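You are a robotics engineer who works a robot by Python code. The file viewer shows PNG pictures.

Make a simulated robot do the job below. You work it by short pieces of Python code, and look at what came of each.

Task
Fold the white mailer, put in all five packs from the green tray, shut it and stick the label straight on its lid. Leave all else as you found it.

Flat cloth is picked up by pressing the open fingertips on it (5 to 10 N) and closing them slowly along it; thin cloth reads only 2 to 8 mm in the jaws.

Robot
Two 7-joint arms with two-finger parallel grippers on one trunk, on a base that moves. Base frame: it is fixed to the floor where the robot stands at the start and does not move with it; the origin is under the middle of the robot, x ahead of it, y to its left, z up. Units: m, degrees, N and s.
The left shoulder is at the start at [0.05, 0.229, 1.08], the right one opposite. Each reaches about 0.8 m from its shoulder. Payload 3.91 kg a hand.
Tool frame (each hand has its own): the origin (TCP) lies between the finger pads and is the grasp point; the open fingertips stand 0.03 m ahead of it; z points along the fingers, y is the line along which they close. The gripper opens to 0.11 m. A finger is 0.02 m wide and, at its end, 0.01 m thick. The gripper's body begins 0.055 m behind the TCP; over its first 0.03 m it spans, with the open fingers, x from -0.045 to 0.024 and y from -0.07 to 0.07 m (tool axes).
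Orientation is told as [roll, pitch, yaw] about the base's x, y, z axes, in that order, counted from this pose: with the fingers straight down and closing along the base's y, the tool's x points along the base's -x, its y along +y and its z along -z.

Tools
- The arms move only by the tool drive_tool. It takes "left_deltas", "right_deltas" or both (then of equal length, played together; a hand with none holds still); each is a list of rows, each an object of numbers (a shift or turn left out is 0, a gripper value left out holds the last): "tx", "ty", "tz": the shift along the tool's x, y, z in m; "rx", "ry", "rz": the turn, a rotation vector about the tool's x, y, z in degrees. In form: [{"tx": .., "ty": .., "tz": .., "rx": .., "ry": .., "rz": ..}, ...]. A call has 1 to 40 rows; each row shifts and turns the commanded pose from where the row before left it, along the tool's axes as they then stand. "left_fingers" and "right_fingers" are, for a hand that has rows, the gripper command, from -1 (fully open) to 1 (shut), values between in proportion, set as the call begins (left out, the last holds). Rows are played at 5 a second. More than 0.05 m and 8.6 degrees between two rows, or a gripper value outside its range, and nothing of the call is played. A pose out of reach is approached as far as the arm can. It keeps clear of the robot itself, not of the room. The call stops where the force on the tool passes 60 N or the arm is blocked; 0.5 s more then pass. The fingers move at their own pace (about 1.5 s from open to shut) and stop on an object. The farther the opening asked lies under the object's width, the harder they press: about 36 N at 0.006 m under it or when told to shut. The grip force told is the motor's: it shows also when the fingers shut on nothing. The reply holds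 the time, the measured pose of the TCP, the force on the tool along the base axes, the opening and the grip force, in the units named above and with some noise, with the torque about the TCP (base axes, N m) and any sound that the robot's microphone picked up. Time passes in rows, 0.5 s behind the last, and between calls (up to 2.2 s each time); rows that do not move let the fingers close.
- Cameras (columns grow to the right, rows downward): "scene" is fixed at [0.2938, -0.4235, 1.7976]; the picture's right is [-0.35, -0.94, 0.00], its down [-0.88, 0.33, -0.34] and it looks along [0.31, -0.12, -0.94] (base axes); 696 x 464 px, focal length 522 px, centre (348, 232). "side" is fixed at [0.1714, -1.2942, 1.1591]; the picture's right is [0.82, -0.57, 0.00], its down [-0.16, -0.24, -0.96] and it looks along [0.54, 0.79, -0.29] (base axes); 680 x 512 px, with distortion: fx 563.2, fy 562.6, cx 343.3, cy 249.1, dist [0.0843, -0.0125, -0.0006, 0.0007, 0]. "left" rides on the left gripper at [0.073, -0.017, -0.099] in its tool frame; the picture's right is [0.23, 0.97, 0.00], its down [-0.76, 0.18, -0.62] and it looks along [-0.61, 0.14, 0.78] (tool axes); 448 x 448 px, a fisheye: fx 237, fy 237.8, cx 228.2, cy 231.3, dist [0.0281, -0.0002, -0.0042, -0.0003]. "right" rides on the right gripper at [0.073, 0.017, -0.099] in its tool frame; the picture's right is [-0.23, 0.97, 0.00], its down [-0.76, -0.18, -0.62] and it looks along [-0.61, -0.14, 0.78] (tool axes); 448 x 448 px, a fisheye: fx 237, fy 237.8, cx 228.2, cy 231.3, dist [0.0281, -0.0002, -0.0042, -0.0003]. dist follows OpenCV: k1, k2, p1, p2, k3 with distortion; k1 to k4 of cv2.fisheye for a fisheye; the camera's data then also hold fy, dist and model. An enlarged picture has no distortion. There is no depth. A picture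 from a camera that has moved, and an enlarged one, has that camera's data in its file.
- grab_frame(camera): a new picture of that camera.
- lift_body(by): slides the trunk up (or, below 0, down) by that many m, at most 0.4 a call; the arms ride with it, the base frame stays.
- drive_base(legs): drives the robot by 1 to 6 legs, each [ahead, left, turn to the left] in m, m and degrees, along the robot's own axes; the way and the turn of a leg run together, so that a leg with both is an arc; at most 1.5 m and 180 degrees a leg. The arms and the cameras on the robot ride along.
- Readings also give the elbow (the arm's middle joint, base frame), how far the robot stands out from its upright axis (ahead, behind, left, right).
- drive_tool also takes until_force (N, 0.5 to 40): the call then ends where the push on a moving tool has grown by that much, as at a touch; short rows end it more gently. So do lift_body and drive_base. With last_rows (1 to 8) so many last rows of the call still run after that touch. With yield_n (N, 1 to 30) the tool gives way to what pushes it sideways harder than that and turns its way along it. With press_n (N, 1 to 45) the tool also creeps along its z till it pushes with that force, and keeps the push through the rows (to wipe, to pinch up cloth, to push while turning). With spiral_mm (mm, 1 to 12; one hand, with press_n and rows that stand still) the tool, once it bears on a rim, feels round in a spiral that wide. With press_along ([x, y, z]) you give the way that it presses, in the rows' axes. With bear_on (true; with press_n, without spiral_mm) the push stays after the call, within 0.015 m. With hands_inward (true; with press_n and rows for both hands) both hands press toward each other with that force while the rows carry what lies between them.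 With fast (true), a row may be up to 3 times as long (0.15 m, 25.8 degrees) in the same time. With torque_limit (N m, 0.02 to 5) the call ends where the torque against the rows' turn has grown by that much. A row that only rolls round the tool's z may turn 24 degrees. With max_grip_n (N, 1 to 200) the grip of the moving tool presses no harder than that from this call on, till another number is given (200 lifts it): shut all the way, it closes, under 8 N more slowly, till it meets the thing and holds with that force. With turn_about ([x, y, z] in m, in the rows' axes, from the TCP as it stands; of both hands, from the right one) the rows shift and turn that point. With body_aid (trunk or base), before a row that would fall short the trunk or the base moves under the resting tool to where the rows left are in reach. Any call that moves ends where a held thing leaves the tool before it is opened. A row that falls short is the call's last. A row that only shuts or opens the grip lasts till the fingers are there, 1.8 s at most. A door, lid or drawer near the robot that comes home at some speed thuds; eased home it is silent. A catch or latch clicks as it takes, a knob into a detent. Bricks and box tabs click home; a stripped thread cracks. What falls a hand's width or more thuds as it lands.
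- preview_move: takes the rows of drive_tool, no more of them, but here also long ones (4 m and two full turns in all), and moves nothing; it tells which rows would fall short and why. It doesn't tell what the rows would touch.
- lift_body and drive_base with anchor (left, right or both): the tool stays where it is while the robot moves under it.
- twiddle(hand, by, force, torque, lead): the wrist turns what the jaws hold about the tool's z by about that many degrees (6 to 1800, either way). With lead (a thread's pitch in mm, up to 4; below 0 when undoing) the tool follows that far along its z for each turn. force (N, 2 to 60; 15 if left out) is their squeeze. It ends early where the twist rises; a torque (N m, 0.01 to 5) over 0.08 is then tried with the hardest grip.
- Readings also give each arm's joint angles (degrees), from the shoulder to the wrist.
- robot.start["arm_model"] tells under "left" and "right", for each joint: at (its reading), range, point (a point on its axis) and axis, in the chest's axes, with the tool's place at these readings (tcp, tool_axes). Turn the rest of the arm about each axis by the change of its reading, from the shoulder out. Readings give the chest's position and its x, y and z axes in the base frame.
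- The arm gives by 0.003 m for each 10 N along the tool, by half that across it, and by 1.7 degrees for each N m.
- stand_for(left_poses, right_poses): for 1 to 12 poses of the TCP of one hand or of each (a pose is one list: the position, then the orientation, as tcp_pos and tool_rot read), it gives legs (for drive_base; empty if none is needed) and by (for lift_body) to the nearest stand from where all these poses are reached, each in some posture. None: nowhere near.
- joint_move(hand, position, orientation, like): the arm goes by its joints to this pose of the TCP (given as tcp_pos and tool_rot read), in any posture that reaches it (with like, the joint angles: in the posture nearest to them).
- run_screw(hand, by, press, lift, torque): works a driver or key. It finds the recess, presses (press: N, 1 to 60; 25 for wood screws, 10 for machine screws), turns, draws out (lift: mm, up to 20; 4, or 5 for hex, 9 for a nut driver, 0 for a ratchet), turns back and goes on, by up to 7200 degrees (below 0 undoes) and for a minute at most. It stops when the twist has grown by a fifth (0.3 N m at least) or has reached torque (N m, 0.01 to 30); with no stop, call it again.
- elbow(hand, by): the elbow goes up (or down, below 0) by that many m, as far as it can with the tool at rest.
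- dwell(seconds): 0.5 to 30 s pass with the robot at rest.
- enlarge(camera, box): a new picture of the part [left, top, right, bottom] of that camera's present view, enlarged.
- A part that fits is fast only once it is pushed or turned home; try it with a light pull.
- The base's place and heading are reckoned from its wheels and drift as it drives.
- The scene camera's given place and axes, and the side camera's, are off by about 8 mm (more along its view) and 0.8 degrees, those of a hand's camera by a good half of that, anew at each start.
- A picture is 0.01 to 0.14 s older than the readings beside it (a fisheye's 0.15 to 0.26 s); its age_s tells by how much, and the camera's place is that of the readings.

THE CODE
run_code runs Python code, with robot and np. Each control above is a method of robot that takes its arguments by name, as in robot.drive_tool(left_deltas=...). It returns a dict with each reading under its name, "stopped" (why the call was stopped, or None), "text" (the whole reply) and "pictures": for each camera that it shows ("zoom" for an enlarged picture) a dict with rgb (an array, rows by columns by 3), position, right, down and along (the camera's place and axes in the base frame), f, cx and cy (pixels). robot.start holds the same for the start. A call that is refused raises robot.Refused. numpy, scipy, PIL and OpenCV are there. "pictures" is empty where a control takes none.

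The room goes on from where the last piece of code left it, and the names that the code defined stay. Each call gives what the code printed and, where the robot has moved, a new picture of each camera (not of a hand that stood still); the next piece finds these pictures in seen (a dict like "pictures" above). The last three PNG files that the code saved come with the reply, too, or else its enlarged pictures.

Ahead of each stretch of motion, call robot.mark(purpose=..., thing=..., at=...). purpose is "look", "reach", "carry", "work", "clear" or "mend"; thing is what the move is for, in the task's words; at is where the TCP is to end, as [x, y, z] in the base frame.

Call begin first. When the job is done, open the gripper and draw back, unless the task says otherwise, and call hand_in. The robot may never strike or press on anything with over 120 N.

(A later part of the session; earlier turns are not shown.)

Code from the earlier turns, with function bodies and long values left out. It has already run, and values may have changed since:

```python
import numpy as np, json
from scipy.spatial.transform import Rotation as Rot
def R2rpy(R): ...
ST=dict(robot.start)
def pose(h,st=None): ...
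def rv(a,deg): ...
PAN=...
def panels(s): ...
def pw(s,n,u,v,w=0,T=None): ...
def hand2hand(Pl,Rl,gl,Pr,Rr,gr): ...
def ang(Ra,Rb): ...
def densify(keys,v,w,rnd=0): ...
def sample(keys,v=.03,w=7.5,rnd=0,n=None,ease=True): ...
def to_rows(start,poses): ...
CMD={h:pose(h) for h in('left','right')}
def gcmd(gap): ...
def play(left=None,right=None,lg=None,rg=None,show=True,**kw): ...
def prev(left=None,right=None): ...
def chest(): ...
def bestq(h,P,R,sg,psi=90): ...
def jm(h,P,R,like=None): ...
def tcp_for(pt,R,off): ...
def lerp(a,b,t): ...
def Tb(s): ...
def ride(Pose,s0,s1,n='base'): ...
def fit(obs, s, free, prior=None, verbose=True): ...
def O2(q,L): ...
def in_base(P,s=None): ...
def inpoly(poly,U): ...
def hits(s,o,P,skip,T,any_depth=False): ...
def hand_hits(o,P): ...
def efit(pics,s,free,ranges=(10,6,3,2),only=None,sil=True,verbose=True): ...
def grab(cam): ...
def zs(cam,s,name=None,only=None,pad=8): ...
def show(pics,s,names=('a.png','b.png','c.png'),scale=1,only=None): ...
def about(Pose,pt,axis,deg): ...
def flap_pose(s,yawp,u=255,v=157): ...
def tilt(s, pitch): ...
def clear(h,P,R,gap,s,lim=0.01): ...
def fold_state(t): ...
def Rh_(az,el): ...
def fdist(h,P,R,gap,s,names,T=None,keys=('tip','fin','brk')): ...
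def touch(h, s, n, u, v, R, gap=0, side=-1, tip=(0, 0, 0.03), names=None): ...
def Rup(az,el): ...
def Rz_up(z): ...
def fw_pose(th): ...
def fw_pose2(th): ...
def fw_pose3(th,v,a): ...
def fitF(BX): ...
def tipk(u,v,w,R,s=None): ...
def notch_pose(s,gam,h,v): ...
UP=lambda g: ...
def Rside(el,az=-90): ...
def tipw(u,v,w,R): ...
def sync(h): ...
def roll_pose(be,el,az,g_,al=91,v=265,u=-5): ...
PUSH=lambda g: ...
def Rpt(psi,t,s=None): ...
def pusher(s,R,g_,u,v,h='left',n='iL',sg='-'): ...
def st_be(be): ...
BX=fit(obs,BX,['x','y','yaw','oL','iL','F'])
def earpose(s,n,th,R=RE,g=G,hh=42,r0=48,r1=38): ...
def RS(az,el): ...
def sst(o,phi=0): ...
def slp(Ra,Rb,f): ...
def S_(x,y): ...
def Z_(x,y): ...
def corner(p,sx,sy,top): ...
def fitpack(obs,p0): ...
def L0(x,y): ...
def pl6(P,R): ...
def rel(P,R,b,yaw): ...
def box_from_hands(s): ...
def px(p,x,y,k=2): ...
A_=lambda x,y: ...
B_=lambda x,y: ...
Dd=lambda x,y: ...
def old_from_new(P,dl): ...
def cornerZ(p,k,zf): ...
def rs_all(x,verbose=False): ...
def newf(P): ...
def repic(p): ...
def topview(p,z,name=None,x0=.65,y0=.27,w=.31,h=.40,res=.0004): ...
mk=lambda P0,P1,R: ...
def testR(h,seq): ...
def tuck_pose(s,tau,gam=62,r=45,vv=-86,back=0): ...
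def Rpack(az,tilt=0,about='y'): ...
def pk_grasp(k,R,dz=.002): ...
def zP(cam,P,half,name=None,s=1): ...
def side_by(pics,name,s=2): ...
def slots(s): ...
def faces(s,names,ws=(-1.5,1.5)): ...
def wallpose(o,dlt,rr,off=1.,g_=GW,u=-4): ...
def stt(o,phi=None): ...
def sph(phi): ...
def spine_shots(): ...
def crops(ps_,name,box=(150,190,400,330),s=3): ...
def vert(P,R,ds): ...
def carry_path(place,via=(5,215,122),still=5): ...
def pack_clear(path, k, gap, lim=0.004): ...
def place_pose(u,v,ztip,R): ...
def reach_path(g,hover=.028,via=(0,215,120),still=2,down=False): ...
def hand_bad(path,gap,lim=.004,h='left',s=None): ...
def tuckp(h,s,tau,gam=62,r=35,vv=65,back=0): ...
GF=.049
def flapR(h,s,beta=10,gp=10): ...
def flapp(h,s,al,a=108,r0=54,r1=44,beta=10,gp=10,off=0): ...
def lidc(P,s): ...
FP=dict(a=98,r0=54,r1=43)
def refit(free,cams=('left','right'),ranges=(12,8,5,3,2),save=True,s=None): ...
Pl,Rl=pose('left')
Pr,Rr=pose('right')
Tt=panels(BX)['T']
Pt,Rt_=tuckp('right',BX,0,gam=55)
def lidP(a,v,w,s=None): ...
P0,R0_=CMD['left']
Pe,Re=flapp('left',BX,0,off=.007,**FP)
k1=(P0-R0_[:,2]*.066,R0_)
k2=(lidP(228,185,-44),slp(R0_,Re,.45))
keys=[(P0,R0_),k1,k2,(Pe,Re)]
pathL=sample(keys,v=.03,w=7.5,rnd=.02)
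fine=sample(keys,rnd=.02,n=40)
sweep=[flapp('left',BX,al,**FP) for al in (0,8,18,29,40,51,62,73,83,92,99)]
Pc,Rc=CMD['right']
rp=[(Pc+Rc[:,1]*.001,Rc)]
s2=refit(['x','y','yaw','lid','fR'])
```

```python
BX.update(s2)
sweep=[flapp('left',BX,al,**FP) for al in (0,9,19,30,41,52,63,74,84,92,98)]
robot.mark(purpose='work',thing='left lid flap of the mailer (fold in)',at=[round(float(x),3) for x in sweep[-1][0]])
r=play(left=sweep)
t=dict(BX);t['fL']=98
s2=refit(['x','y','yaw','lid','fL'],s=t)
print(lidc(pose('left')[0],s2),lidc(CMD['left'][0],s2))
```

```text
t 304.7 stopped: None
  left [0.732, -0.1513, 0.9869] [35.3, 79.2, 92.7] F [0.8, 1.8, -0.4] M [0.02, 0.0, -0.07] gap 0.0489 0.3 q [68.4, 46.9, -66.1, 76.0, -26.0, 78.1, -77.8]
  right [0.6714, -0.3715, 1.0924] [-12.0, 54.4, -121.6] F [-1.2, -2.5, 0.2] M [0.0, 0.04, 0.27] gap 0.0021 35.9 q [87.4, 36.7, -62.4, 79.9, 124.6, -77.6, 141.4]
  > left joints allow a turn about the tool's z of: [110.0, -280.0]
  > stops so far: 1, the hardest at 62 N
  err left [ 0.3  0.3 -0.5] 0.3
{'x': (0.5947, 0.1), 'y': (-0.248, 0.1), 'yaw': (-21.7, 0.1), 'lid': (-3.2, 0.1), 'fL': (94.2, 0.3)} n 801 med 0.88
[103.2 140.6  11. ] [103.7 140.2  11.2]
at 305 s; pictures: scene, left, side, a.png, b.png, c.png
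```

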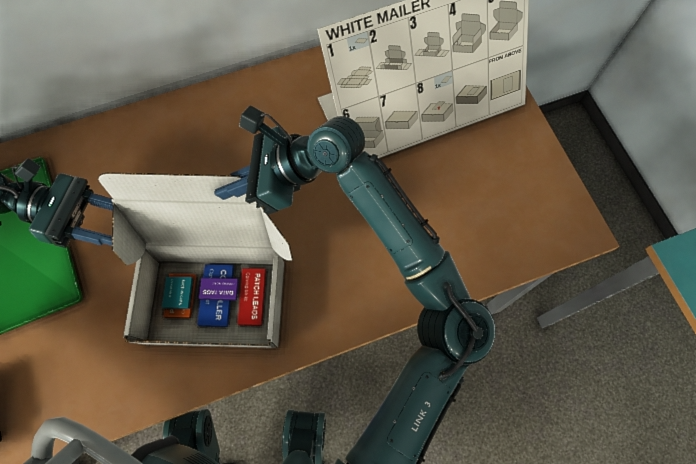

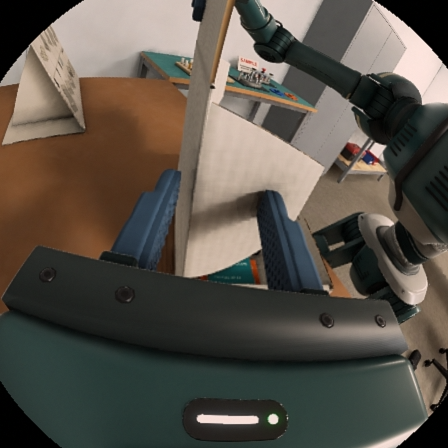

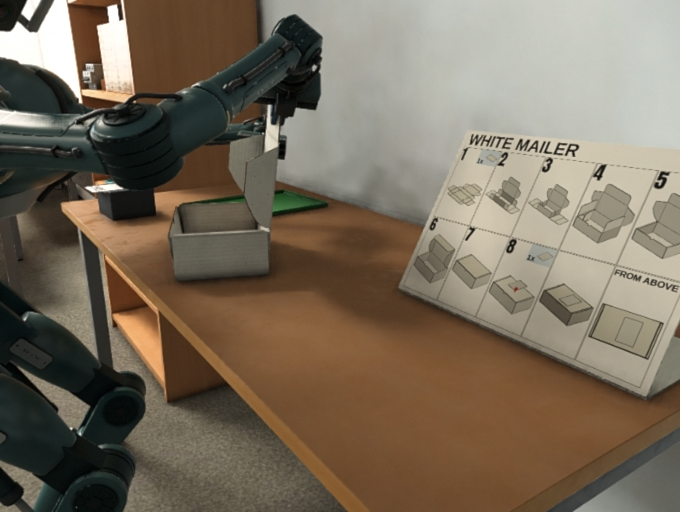

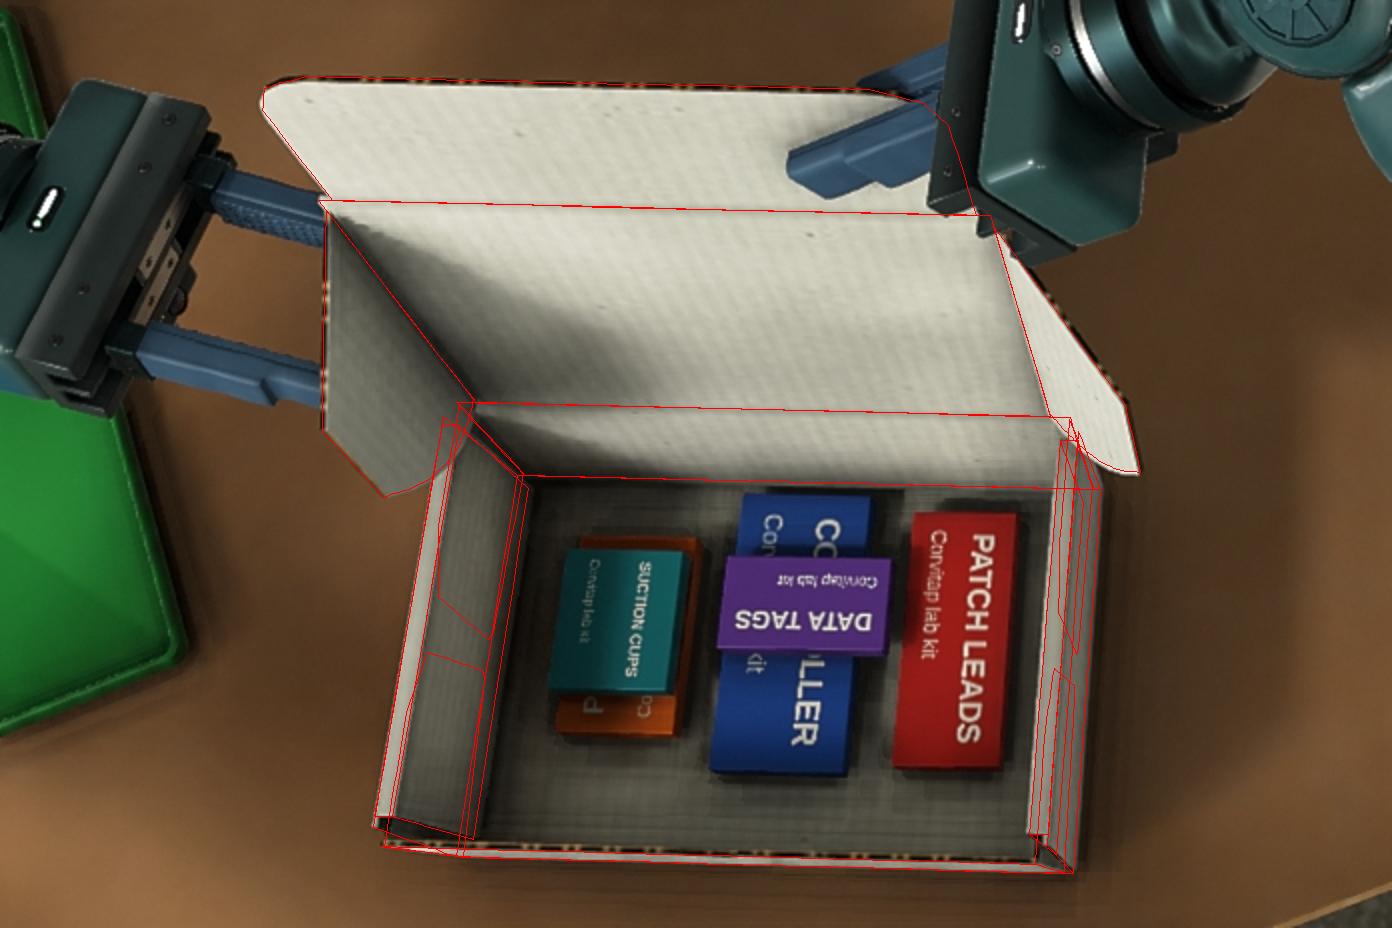

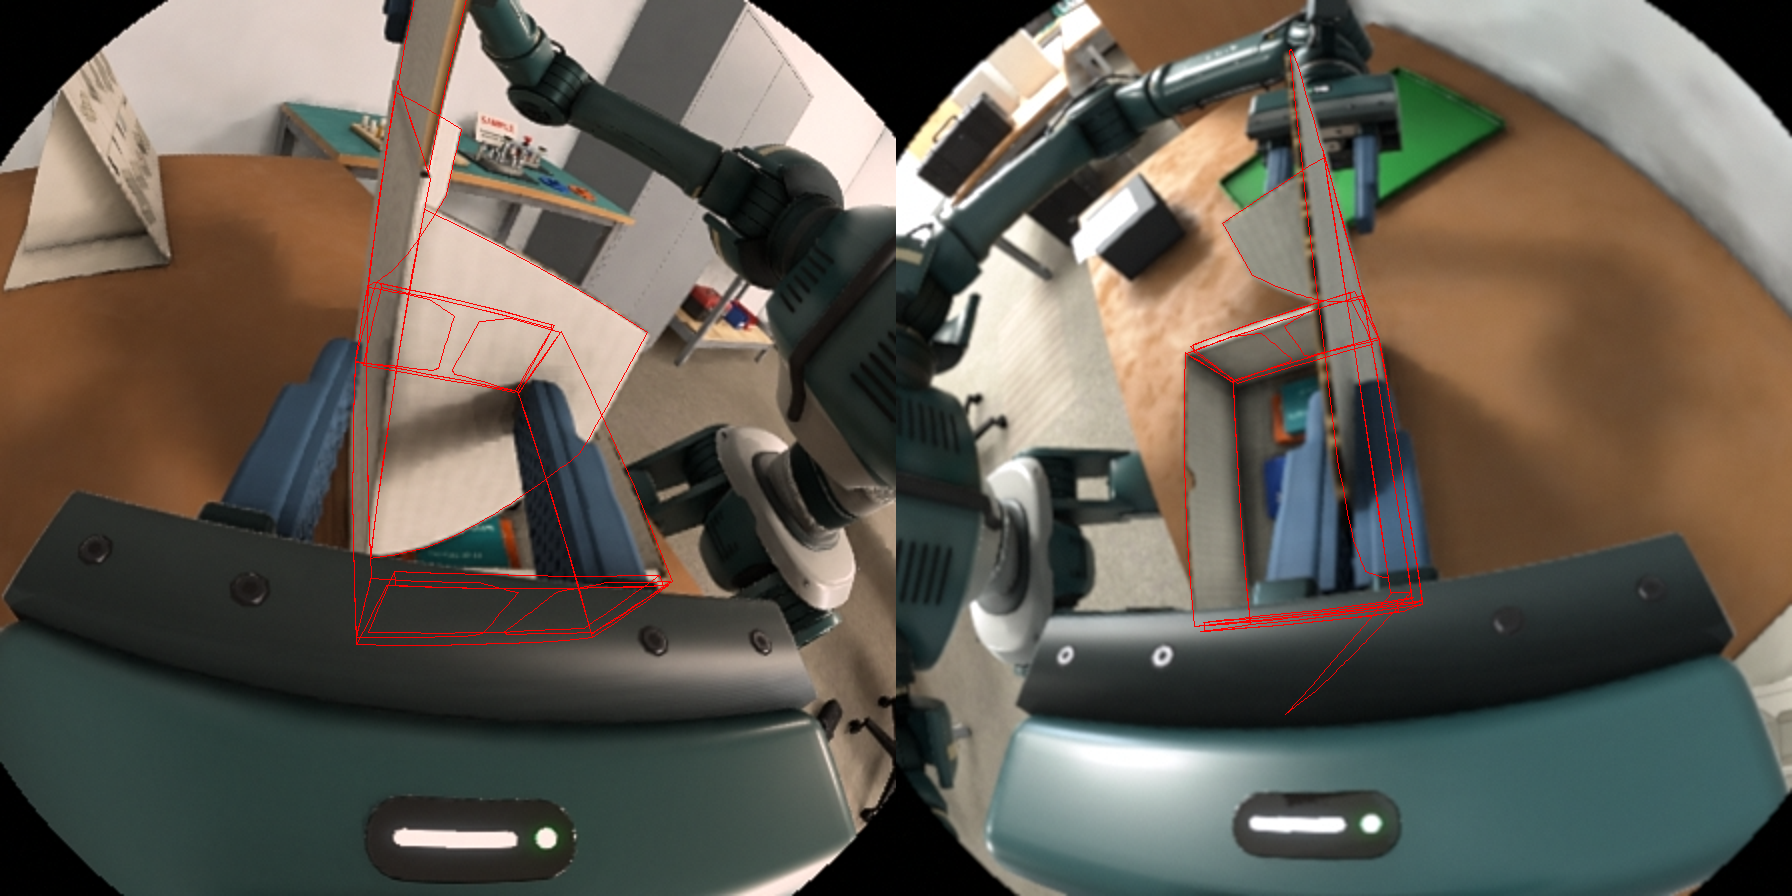

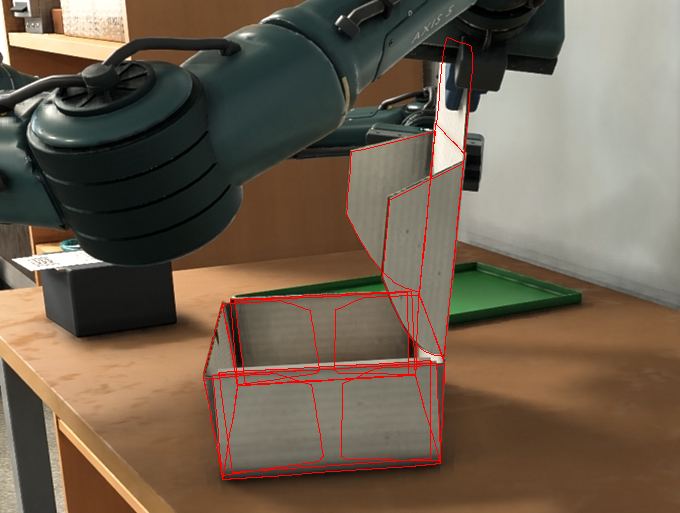

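```python
BX.update(s2)
s3=refit(['x','y','yaw','lid','T'],save=False);print(s3['T'],s3['lid'])
Pr,Rr=pose('right');Pc,Rc=CMD['right']
Hh=pw(BX,'lid',323,-65);ax=panels(BX)['lid'][0][:,1]
print('hinge in tool',np.round((Hh-Pr)@Rr*1000,1),np.round(ax@Rr,3),np.round((Hh-Pc)@Rc*1000,1))
# which sense folds the tuck?
t=dict(BX);t['T']=80
print(np.round(Rot.from_matrix(panels(t)['T'][0]@panels(BX)['T'][0].T).as_rotvec(degrees=True),1),ax)
def about(P,R,H,ax,deg): Q=rv(ax,deg);return H+Q@(P-H),Q@R
Hc=Pc+Rc@((Hh-Pr)@Rr+np.array([0,-((Hh-Pr)@Rr)[1],0]))
roll=[about(Pc,Rc,Hc,-ax,x) for x in (4,11,19,27,35,43,51,59,67,75,80)]
for x,(P,R) in zip((4,11,19,27,35,43,51,59,67,75,80),roll):
    t=dict(BX);t['T']=x;t['fL']=50
    print(x,lidc(P,BX),{k:v for k,v in clear('right',P,R,.003,t,.012).items() if not k.endswith('/T')})
back=[flapp('left',BX,al,off=o,**FP) for al,o in ((90,0),(80,0),(70,0),(61,0),(54,0),(49,.001),(47,.002))]
prev(left=back,right=roll)
```

```text
{'x': (0.5947, 0.1), 'y': (-0.248, 0.1), 'yaw': (-21.7, 0.1), 'lid': (-3.3, 0.2), 'T': (0.4, 0.4)} n 804 med 0.88
0.437458589209853 -3.3377941150390247
hinge in tool [-30.4  -0.4  47.4] [ 0.573 -0.002  0.819] [-30.3   1.1  47.4]
[-29.5 -74.3   0. ] [0.3693 0.9293 0.    ]
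4 [210.7 -86.7   5.8] {}
11 [209.7 -86.7  12. ] {}
19 [207.7 -86.7  19. ] {}
27 [204.8 -86.7  25.6] {}
35 [200.9 -86.7  31.8] {}
43 [196.2 -86.7  37.3] {}
51 [190.8 -86.7  42.2] {}
59 [184.8 -86.7  46.2] {}
67 [178.3 -86.7  49.4] {}
75 [171.4 -86.7  51.6] {}
80 [166.9 -86.7  52.5] {}
every row is in reach
at 305 s; pictures: scene, side, 473_zoom.png, 474_zoom.png
```

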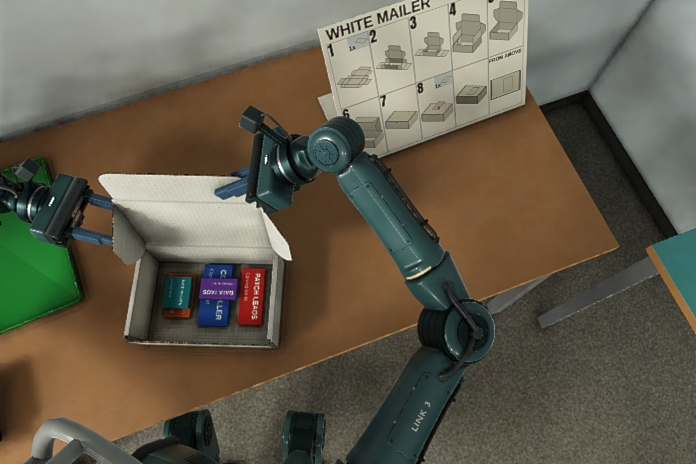

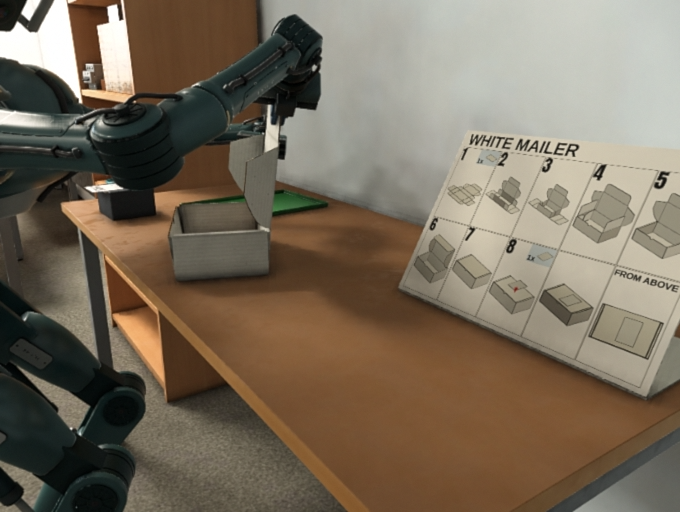

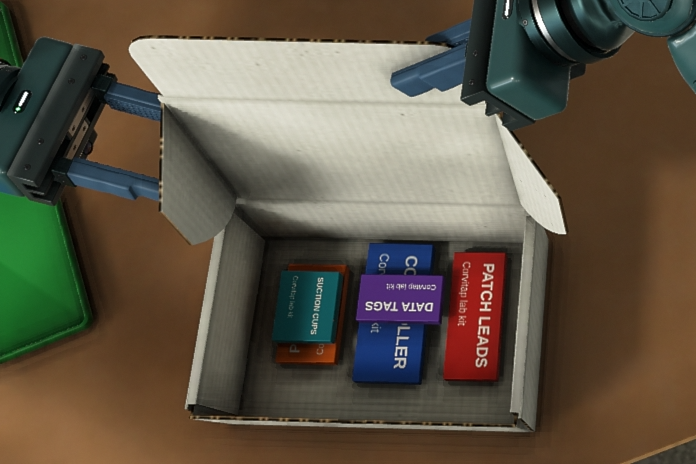

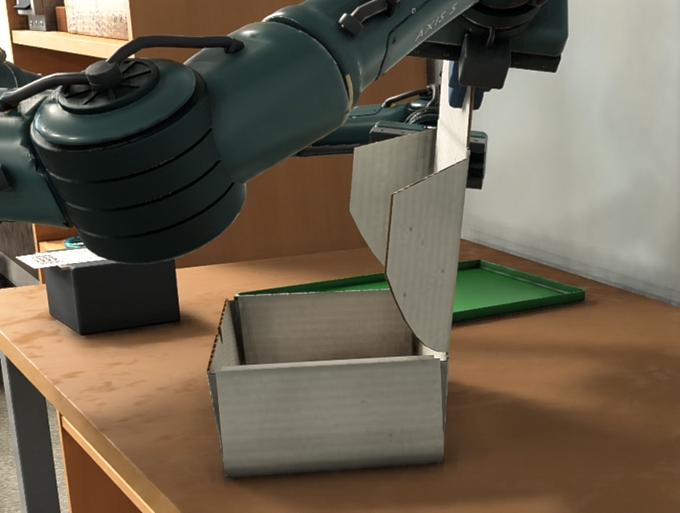

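```python
robot.mark(purpose='work',thing='tuck flap of the mailer (crease it)',at=[round(float(x),3) for x in roll[-1][0]])
r=play(left=back,right=roll)
t=dict(BX);t['fL']=49;t['T']=79
s2=refit(['x','y','yaw','lid','fL','T'],s=t)
print(lidc(pose('left')[0],s2),lidc(CMD['left'][0],s2))
```

```text
t 307.2 stopped: None
  left [0.7592, -0.1197, 0.9849] [40.9, 78.6, 98.8] F [0.2, 0.4, -0.6] M [0.01, 0.04, 0.01] gap 0.0489 0.0 q [70.3, 46.9, -67.5, 67.6, -24.1, 85.1, -79.6]
  right [0.6169, -0.35, 1.0598] [80.2, 13.8, -58.0] F [-2.2, -0.5, 2.6] M [-0.09, 0.16, -0.02] gap 0.0021 36.1 q [67.0, 59.6, -60.9, 128.3, 61.8, -25.8, 128.4]
  > left joints allow a turn about the tool's z of: [100.0, -280.0]
  > right joints allow a turn about the tool's z of: [100.0, -360.0]
  > stops so far: 1, the hardest at 62 N
  err left [-0.  -0.2 -0.2] 0.3
  err right [-0.9  0.5  4.2] 0.6
{'x': (0.6125, 0.1), 'y': (-0.2546, 0.2), 'yaw': (-22.3, 0.1), 'lid': (3.5, 0.1), 'fL': (49.7, 0.7), 'T': (77.0, 0.9)} n 608 med 1.29
[101.7 180.4   6.1] [101.8 180.6   6.1]
at 307 s; pictures: scene, right, left, side, a.png, b.png, c.png
```

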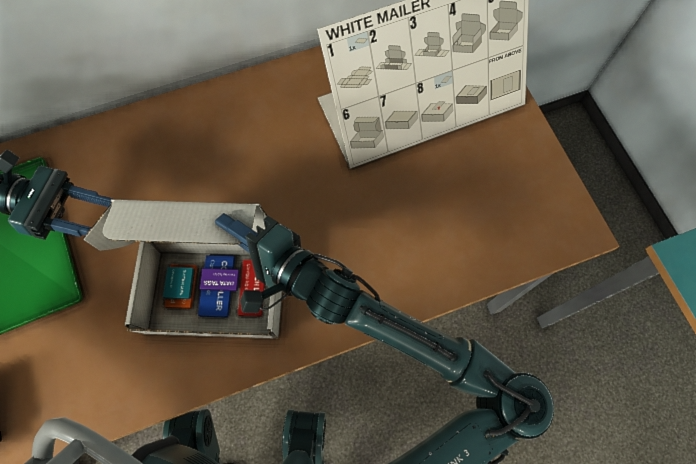

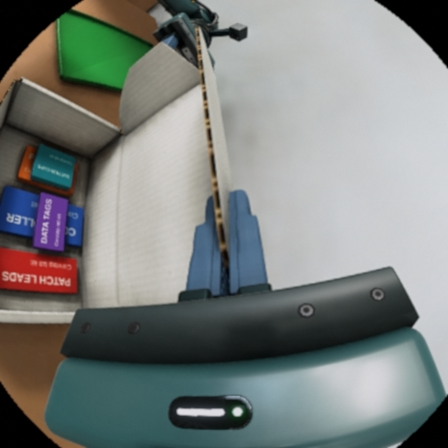

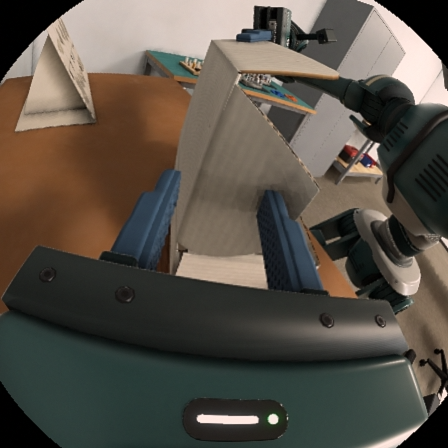

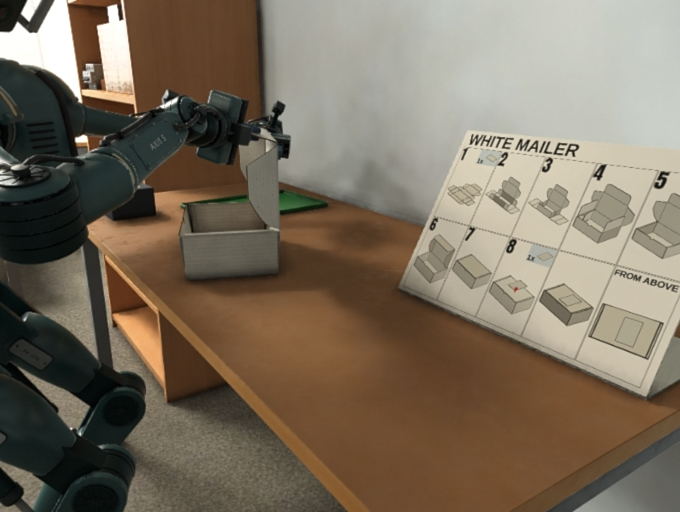

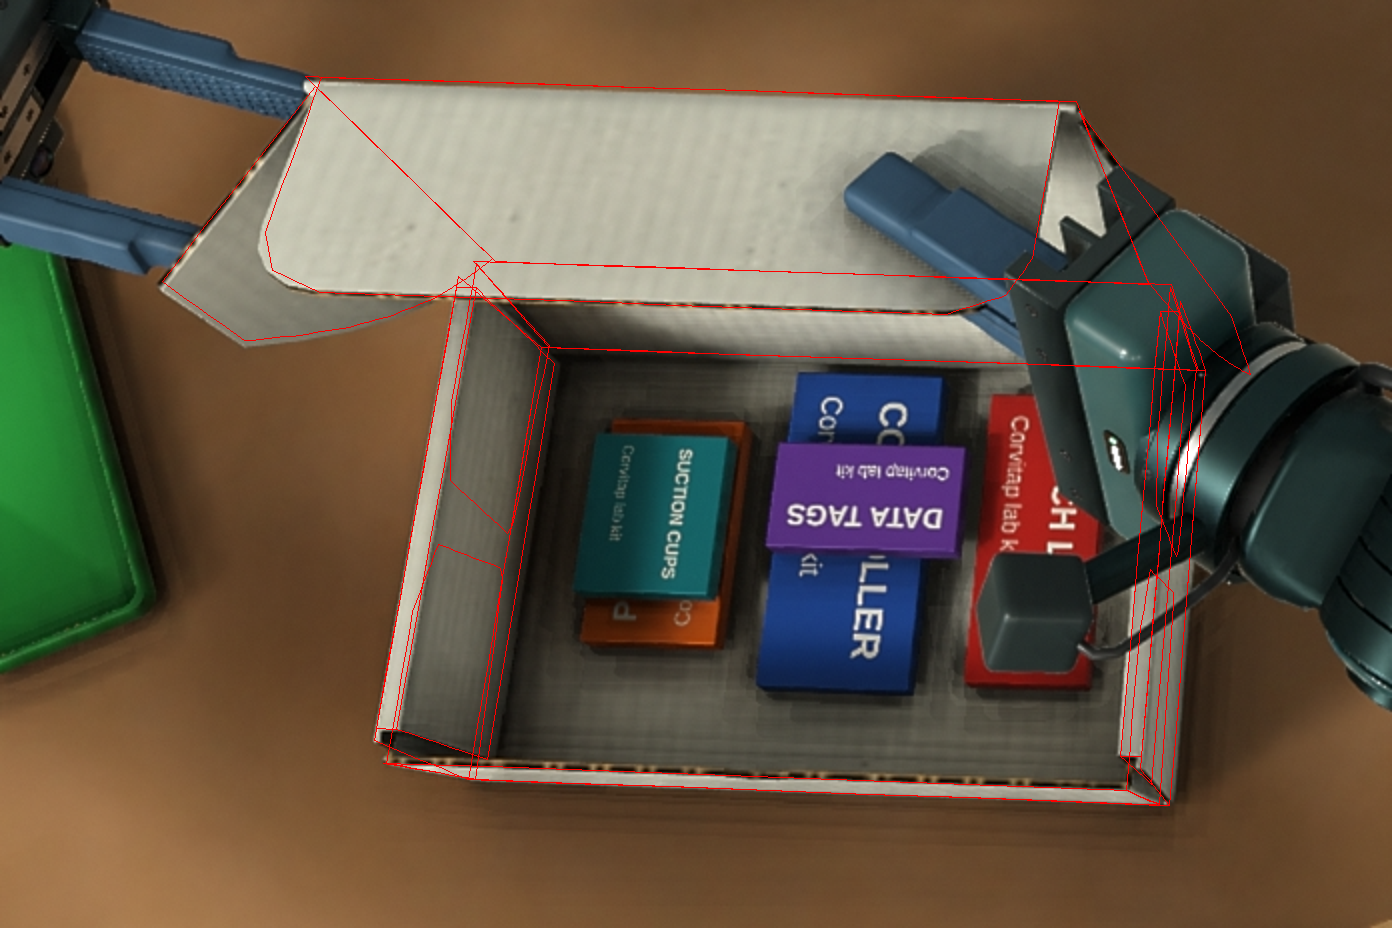

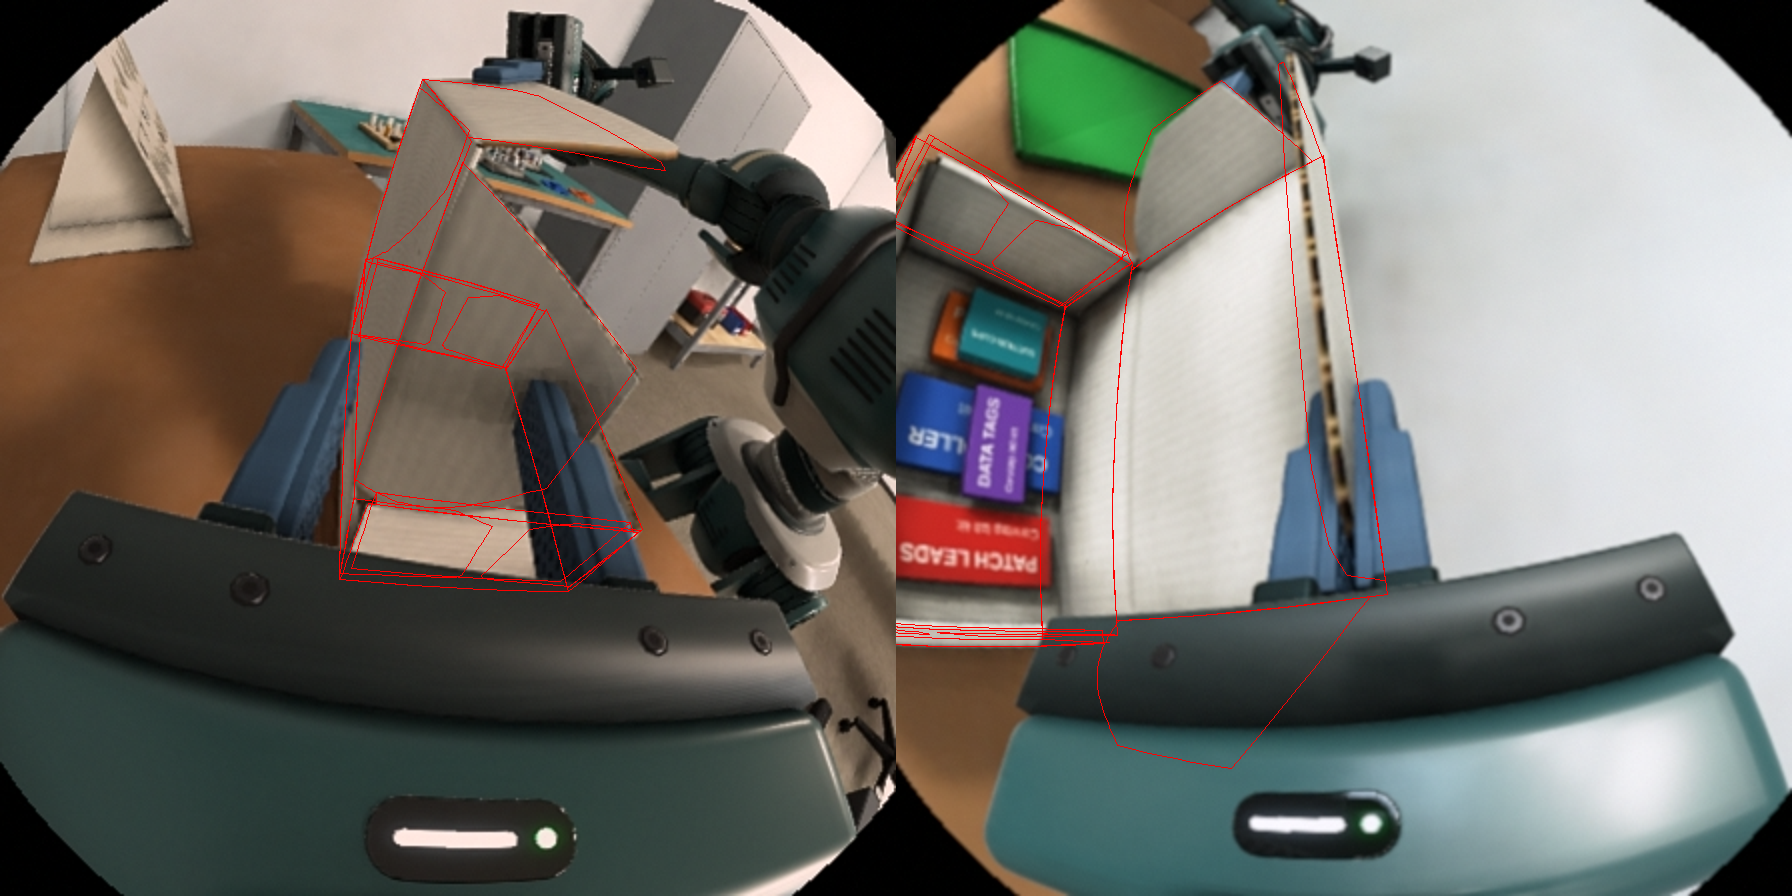

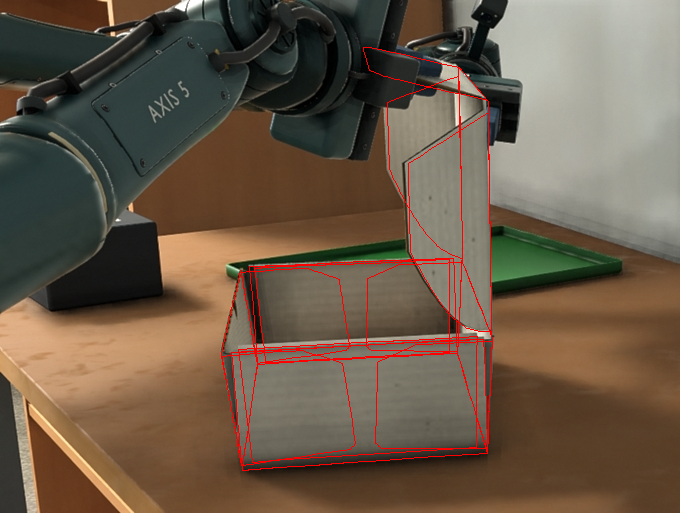

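```python
t=dict(s2);t['T']=70;t['B']=89;t['lid']=0
s3=refit(['x','y','yaw','B','lid','T','fL','fR','pitch'],s=t)
print(lidc(pose('left')[0],s3),lidc(pose('right')[0],s3))
Tt=panels(s3)['T'];P,R=pose('right');print(np.round(Tt[0].T@(P+R[:,2]*.02-Tt[1])*1000,1),Tt[0].T@R[:,1])
```

```text
{'x': (0.6136, 0.2), 'y': (-0.2554, 0.2), 'yaw': (-22.7, 0.1), 'B': (82.9, 0.4), 'lid': (6.5, 0.5), 'T': (75.0, 0.9), 'fL': (47.1, 1.0), 'fR': (51.6, 0.5), 'pitch': (1.2, 0.2)} n 584 med 1.11
[100.3 181.3   7.8] [175.7 -86.1  49.3]
[363.8 -69.5  -2.8] [-0.0439  0.0031 -0.999 ]
at 307 s; pictures: a.png, b.png, c.png
```

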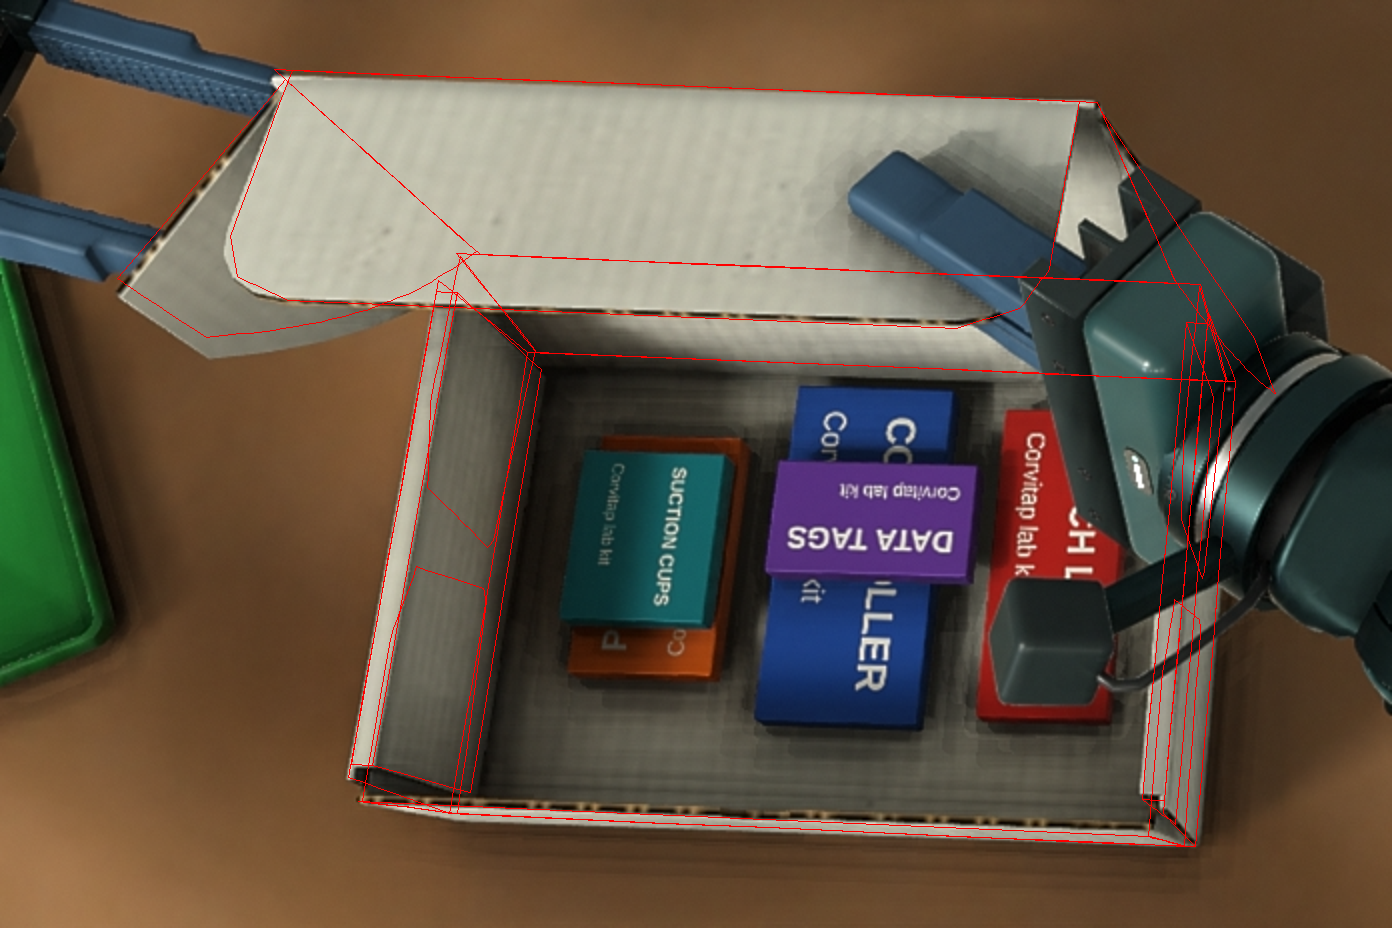

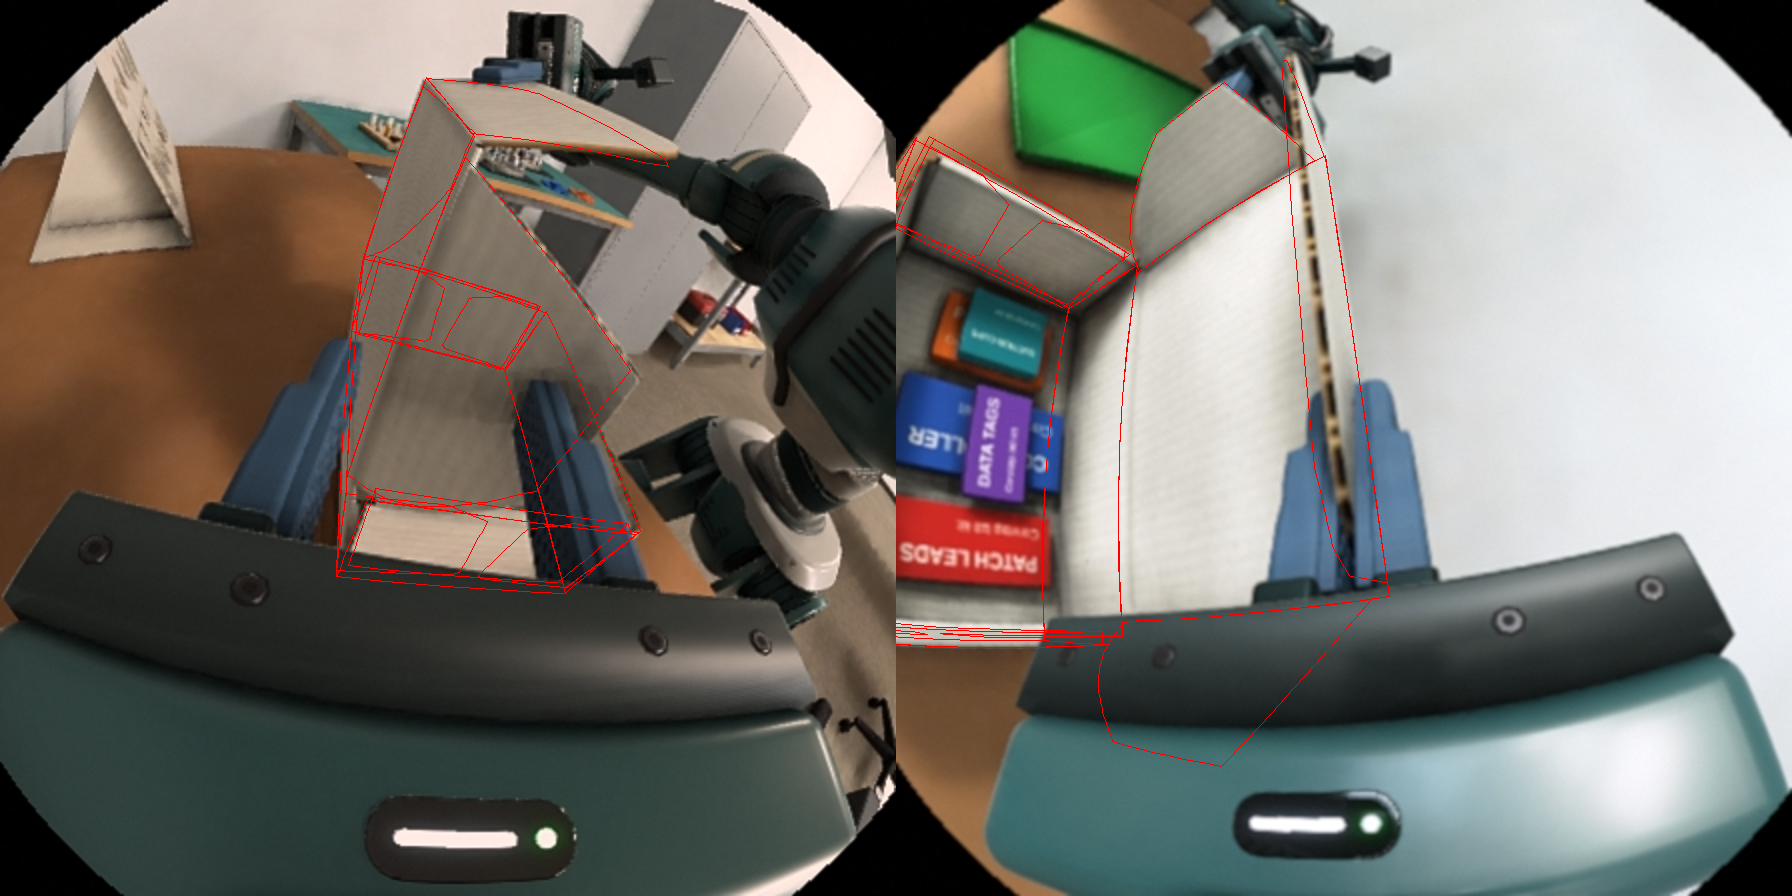

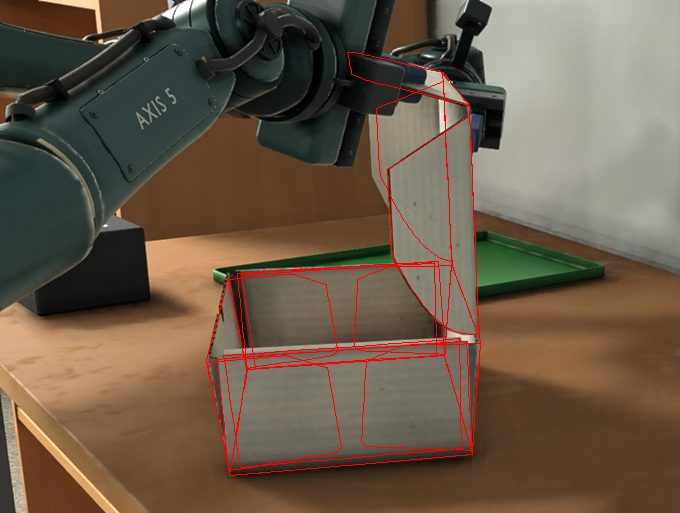

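```python
sA=dict(s2);sA.update(x=.6125,y=-.2548,yaw=-22.4,lid=0,T=40,fL=49,fR=49)
Pe,Re=flapp('right',sA,49,off=.008,**FP)
Pc,Rc=CMD['right']
Hc=Pc+Rc@np.array([-.0304,0,.0474])
def tb(deg,bk):
    P,R=about(Pc,Rc,Hc,ax,deg);return P-R[:,2]*bk,R
k1=tb(16,.012);k2=tb(32,.072)
k3=(lidP(175,-205,35,sA),slp(k2[1],Re,.55))
keys=[(Pc,Rc),k1,k2,k3,(Pe,Re)]
for P,R in keys: print(lidc(P,sA),round(ang(R,Re)))
pathR=sample(keys,v=.03,w=8,rnd=.5);print(len(pathR))
fine=sample(keys,w=8,rnd=.5,n=30)
for T_x,ld in((36,-2),(44,2)):
    t=dict(sA);t['T']=T_x;t['lid']=ld
    print(T_x,hand_bad(fine,GF,.005,'right',t))
prev(right=pathR)
```

```text
[168.2 -86.5  60.9] 83
[185.  -96.3  61.9] 68
[ 221.8 -145.8   76.4] 54
[ 175. -205.   35.] 24
[ 103.2 -183.9   -5.6] 0
12
36 [(1, {'tip+/T': 3.7}), (2, {'tip+/T': 1.6}), (3, {'tip+/T': 0.8, 'fin+/T': 4.5}), (4, {'tip+/T': -0.2, 'fin+/T': 2.6}), (5, {'tip+/T': -0.8, 'fin+/T': 1.5}), (6, {'tip+/T': -2.0}), (7, {'tip+/T': -2.9}), (8, {'tip+/T': -3.6}), (9, {'tip+/T': 5.0}), (24, {'tip-/fR': 3.6}), (25, {'tip-/fR': 0.5}), (26, {'tip-/fR': 1.3}), (27, {'tip-/fR': 3.3}), (28, {'tip-/fR': 4.9})]
44 [(0, {'tip+/T': -5.8, 'fin+/T': -6.1}), (1, {'tip+/T': -6.0, 'fin+/T': -7.2}), (2, {'tip+/T': -5.9, 'fin+/T': -8.9}), (3, {'tip+/T': -3.9, 'fin+/T': -6.6}), (4, {'tip+/T': -1.3, 'fin+/T': -3.3}), (5, {'tip+/T': 0.6, 'fin+/T': 0.8}), (6, {'tip+/T': 4.9})]
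every row is in reach
at 307 s; pictures: scene, side
```

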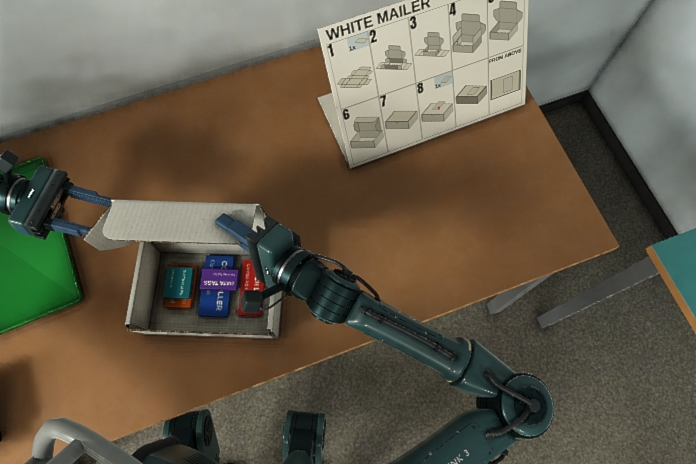

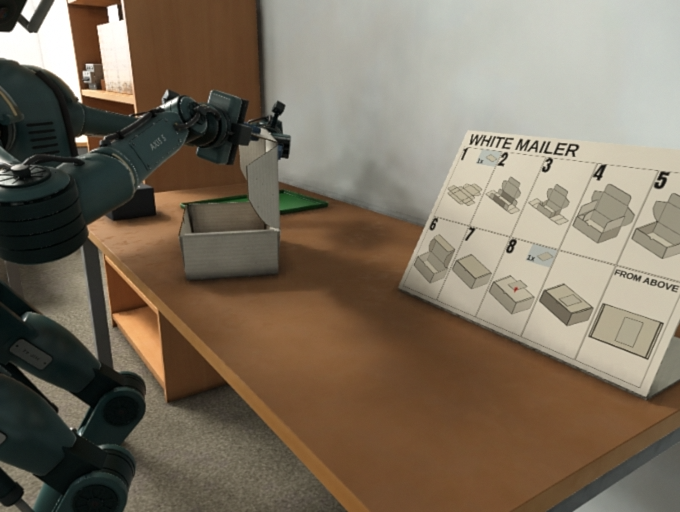

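```python
wd=panels(sA)['lid'][0][:,2]
k1=tb(26,.004);k1=(k1[0]-wd*.007,k1[1])
k2=tb(38,.068);k2=(k2[0]-wd*.009,k2[1])
k3=(lidP(172,-212,12,sA),slp(k2[1],Re,.6))
keys=[(Pc,Rc),k1,k2,k3,(Pe,Re)]
for P,R in keys: print(lidc(P,sA),round(ang(R,Re)))
pathR=sample(keys,v=.03,w=8,rnd=.4);print(len(pathR))
fine=sample(keys,w=8,rnd=.4,n=30)
print([round(float(lidc(P,sA)[1])) for P,R in fine])
for T_x,ld in((36,-2),(44,2)):
    t=dict(sA);t['T']=T_x;t['lid']=ld
    print(T_x,hand_bad(fine,GF,.005,'right',t))
print(len(to_rows(CMD['right'],pathR)))
```

```text
[168.2 -86.5  60.9] 83
[190.8 -89.6  45.7] 59
[ 226.7 -142.4   58.9] 49
[ 172. -212.   12.] 20
[ 103.2 -183.9   -5.6] 0
13
[-87, -87, -88, -88, -88, -89, -89, -91, -96, -104, -113, -123, -132, -142, -150, -158, -165, -173, -180, -188, -196, -202, -207, -207, -204, -199, -195, -190, -186, -184]
36 [(0, {'tip+/T': 4.7}), (1, {'tip+/T': 1.2}), (2, {'tip+/T': -1.5, 'fin+/T': 3.4}), (3, {'tip+/T': -2.6, 'fin+/T': -0.2}), (4, {'tip+/T': -4.3, 'fin+/T': -3.1}), (5, {'tip+/T': -6.5, 'fin+/T': -5.6}), (6, {'tip+/T': -6.0, 'fin+/T': -7.9}), (7, {'tip+/T': -5.1, 'fin+/T': -8.5}), (8, {'tip+/T': -2.8, 'fin+/T': -4.9}), (9, {'tip+/T': -1.2, 'fin+/T': -0.2}), (10, {'tip+/T': 2.2})]
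44 [(0, {'tip+/T': -5.7, 'fin+/T': -6.2}), (1, {'tip+/T': -6.3, 'fin+/T': -8.6}), (2, {'tip+/T': -3.4, 'fin+/T': -8.3}), (3, {'tip+/T': -0.7, 'fin+/T': -4.6}), (4, {'tip+/T': 2.8, 'fin+/T': -0.6}), (5, {'fin+/T': 4.0})]
13
at 307 s; pictures: none, as the robot has not moved
```

```python
robot.mark(purpose='reach',thing='right lid flap of the mailer',at=[round(float(x),3) for x in Pe])
r=play(right=pathR,rg=GF)
s2=refit(['x','y','yaw','B','lid','T','fL','fR'],s=sA)
print(lidc(pose('left')[0],s2),lidc(pose('right')[0],s2))
```

```text
t 310.3 stopped: None
  left [0.7595, -0.1197, 0.9846] [41.0, 78.7, 98.9] F [0.6, 0.3, -0.4] M [0.04, -0.02, -0.01] gap 0.0489 0.0 q [70.2, 46.9, -67.5, 67.6, -24.1, 85.1, -79.8]
  right [0.6379, -0.4624, 0.9873] [-25.8, 79.7, -128.0] F [-0.2, 0.4, -0.2] M [0.01, -0.03, -0.03] gap 0.049 0.1 q [62.4, 45.1, -53.2, 71.1, 145.7, -82.1, 104.6]
  > right joints allow a turn about the tool's z of: [70.0, -290.0]
  > stops so far: 1, the hardest at 62 N
  err right [0.7 1.5 1.7] 0.2
{'x': (0.6123, 0.1), 'y': (-0.2545, 0.2), 'yaw': (-22.1, 0.1), 'B': (86.4, 0.3), 'lid': (0.4, 0.4), 'T': (35.0, 0.3), 'fL': (50.0, 0.7), 'fR': (48.5, 0.3)} n 710 med 0.86
[101.1 180.4   7.5] [ 104.7 -182.9   -8.8]
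at 310 s; pictures: scene, right, side, a.png, b.png, c.png
```

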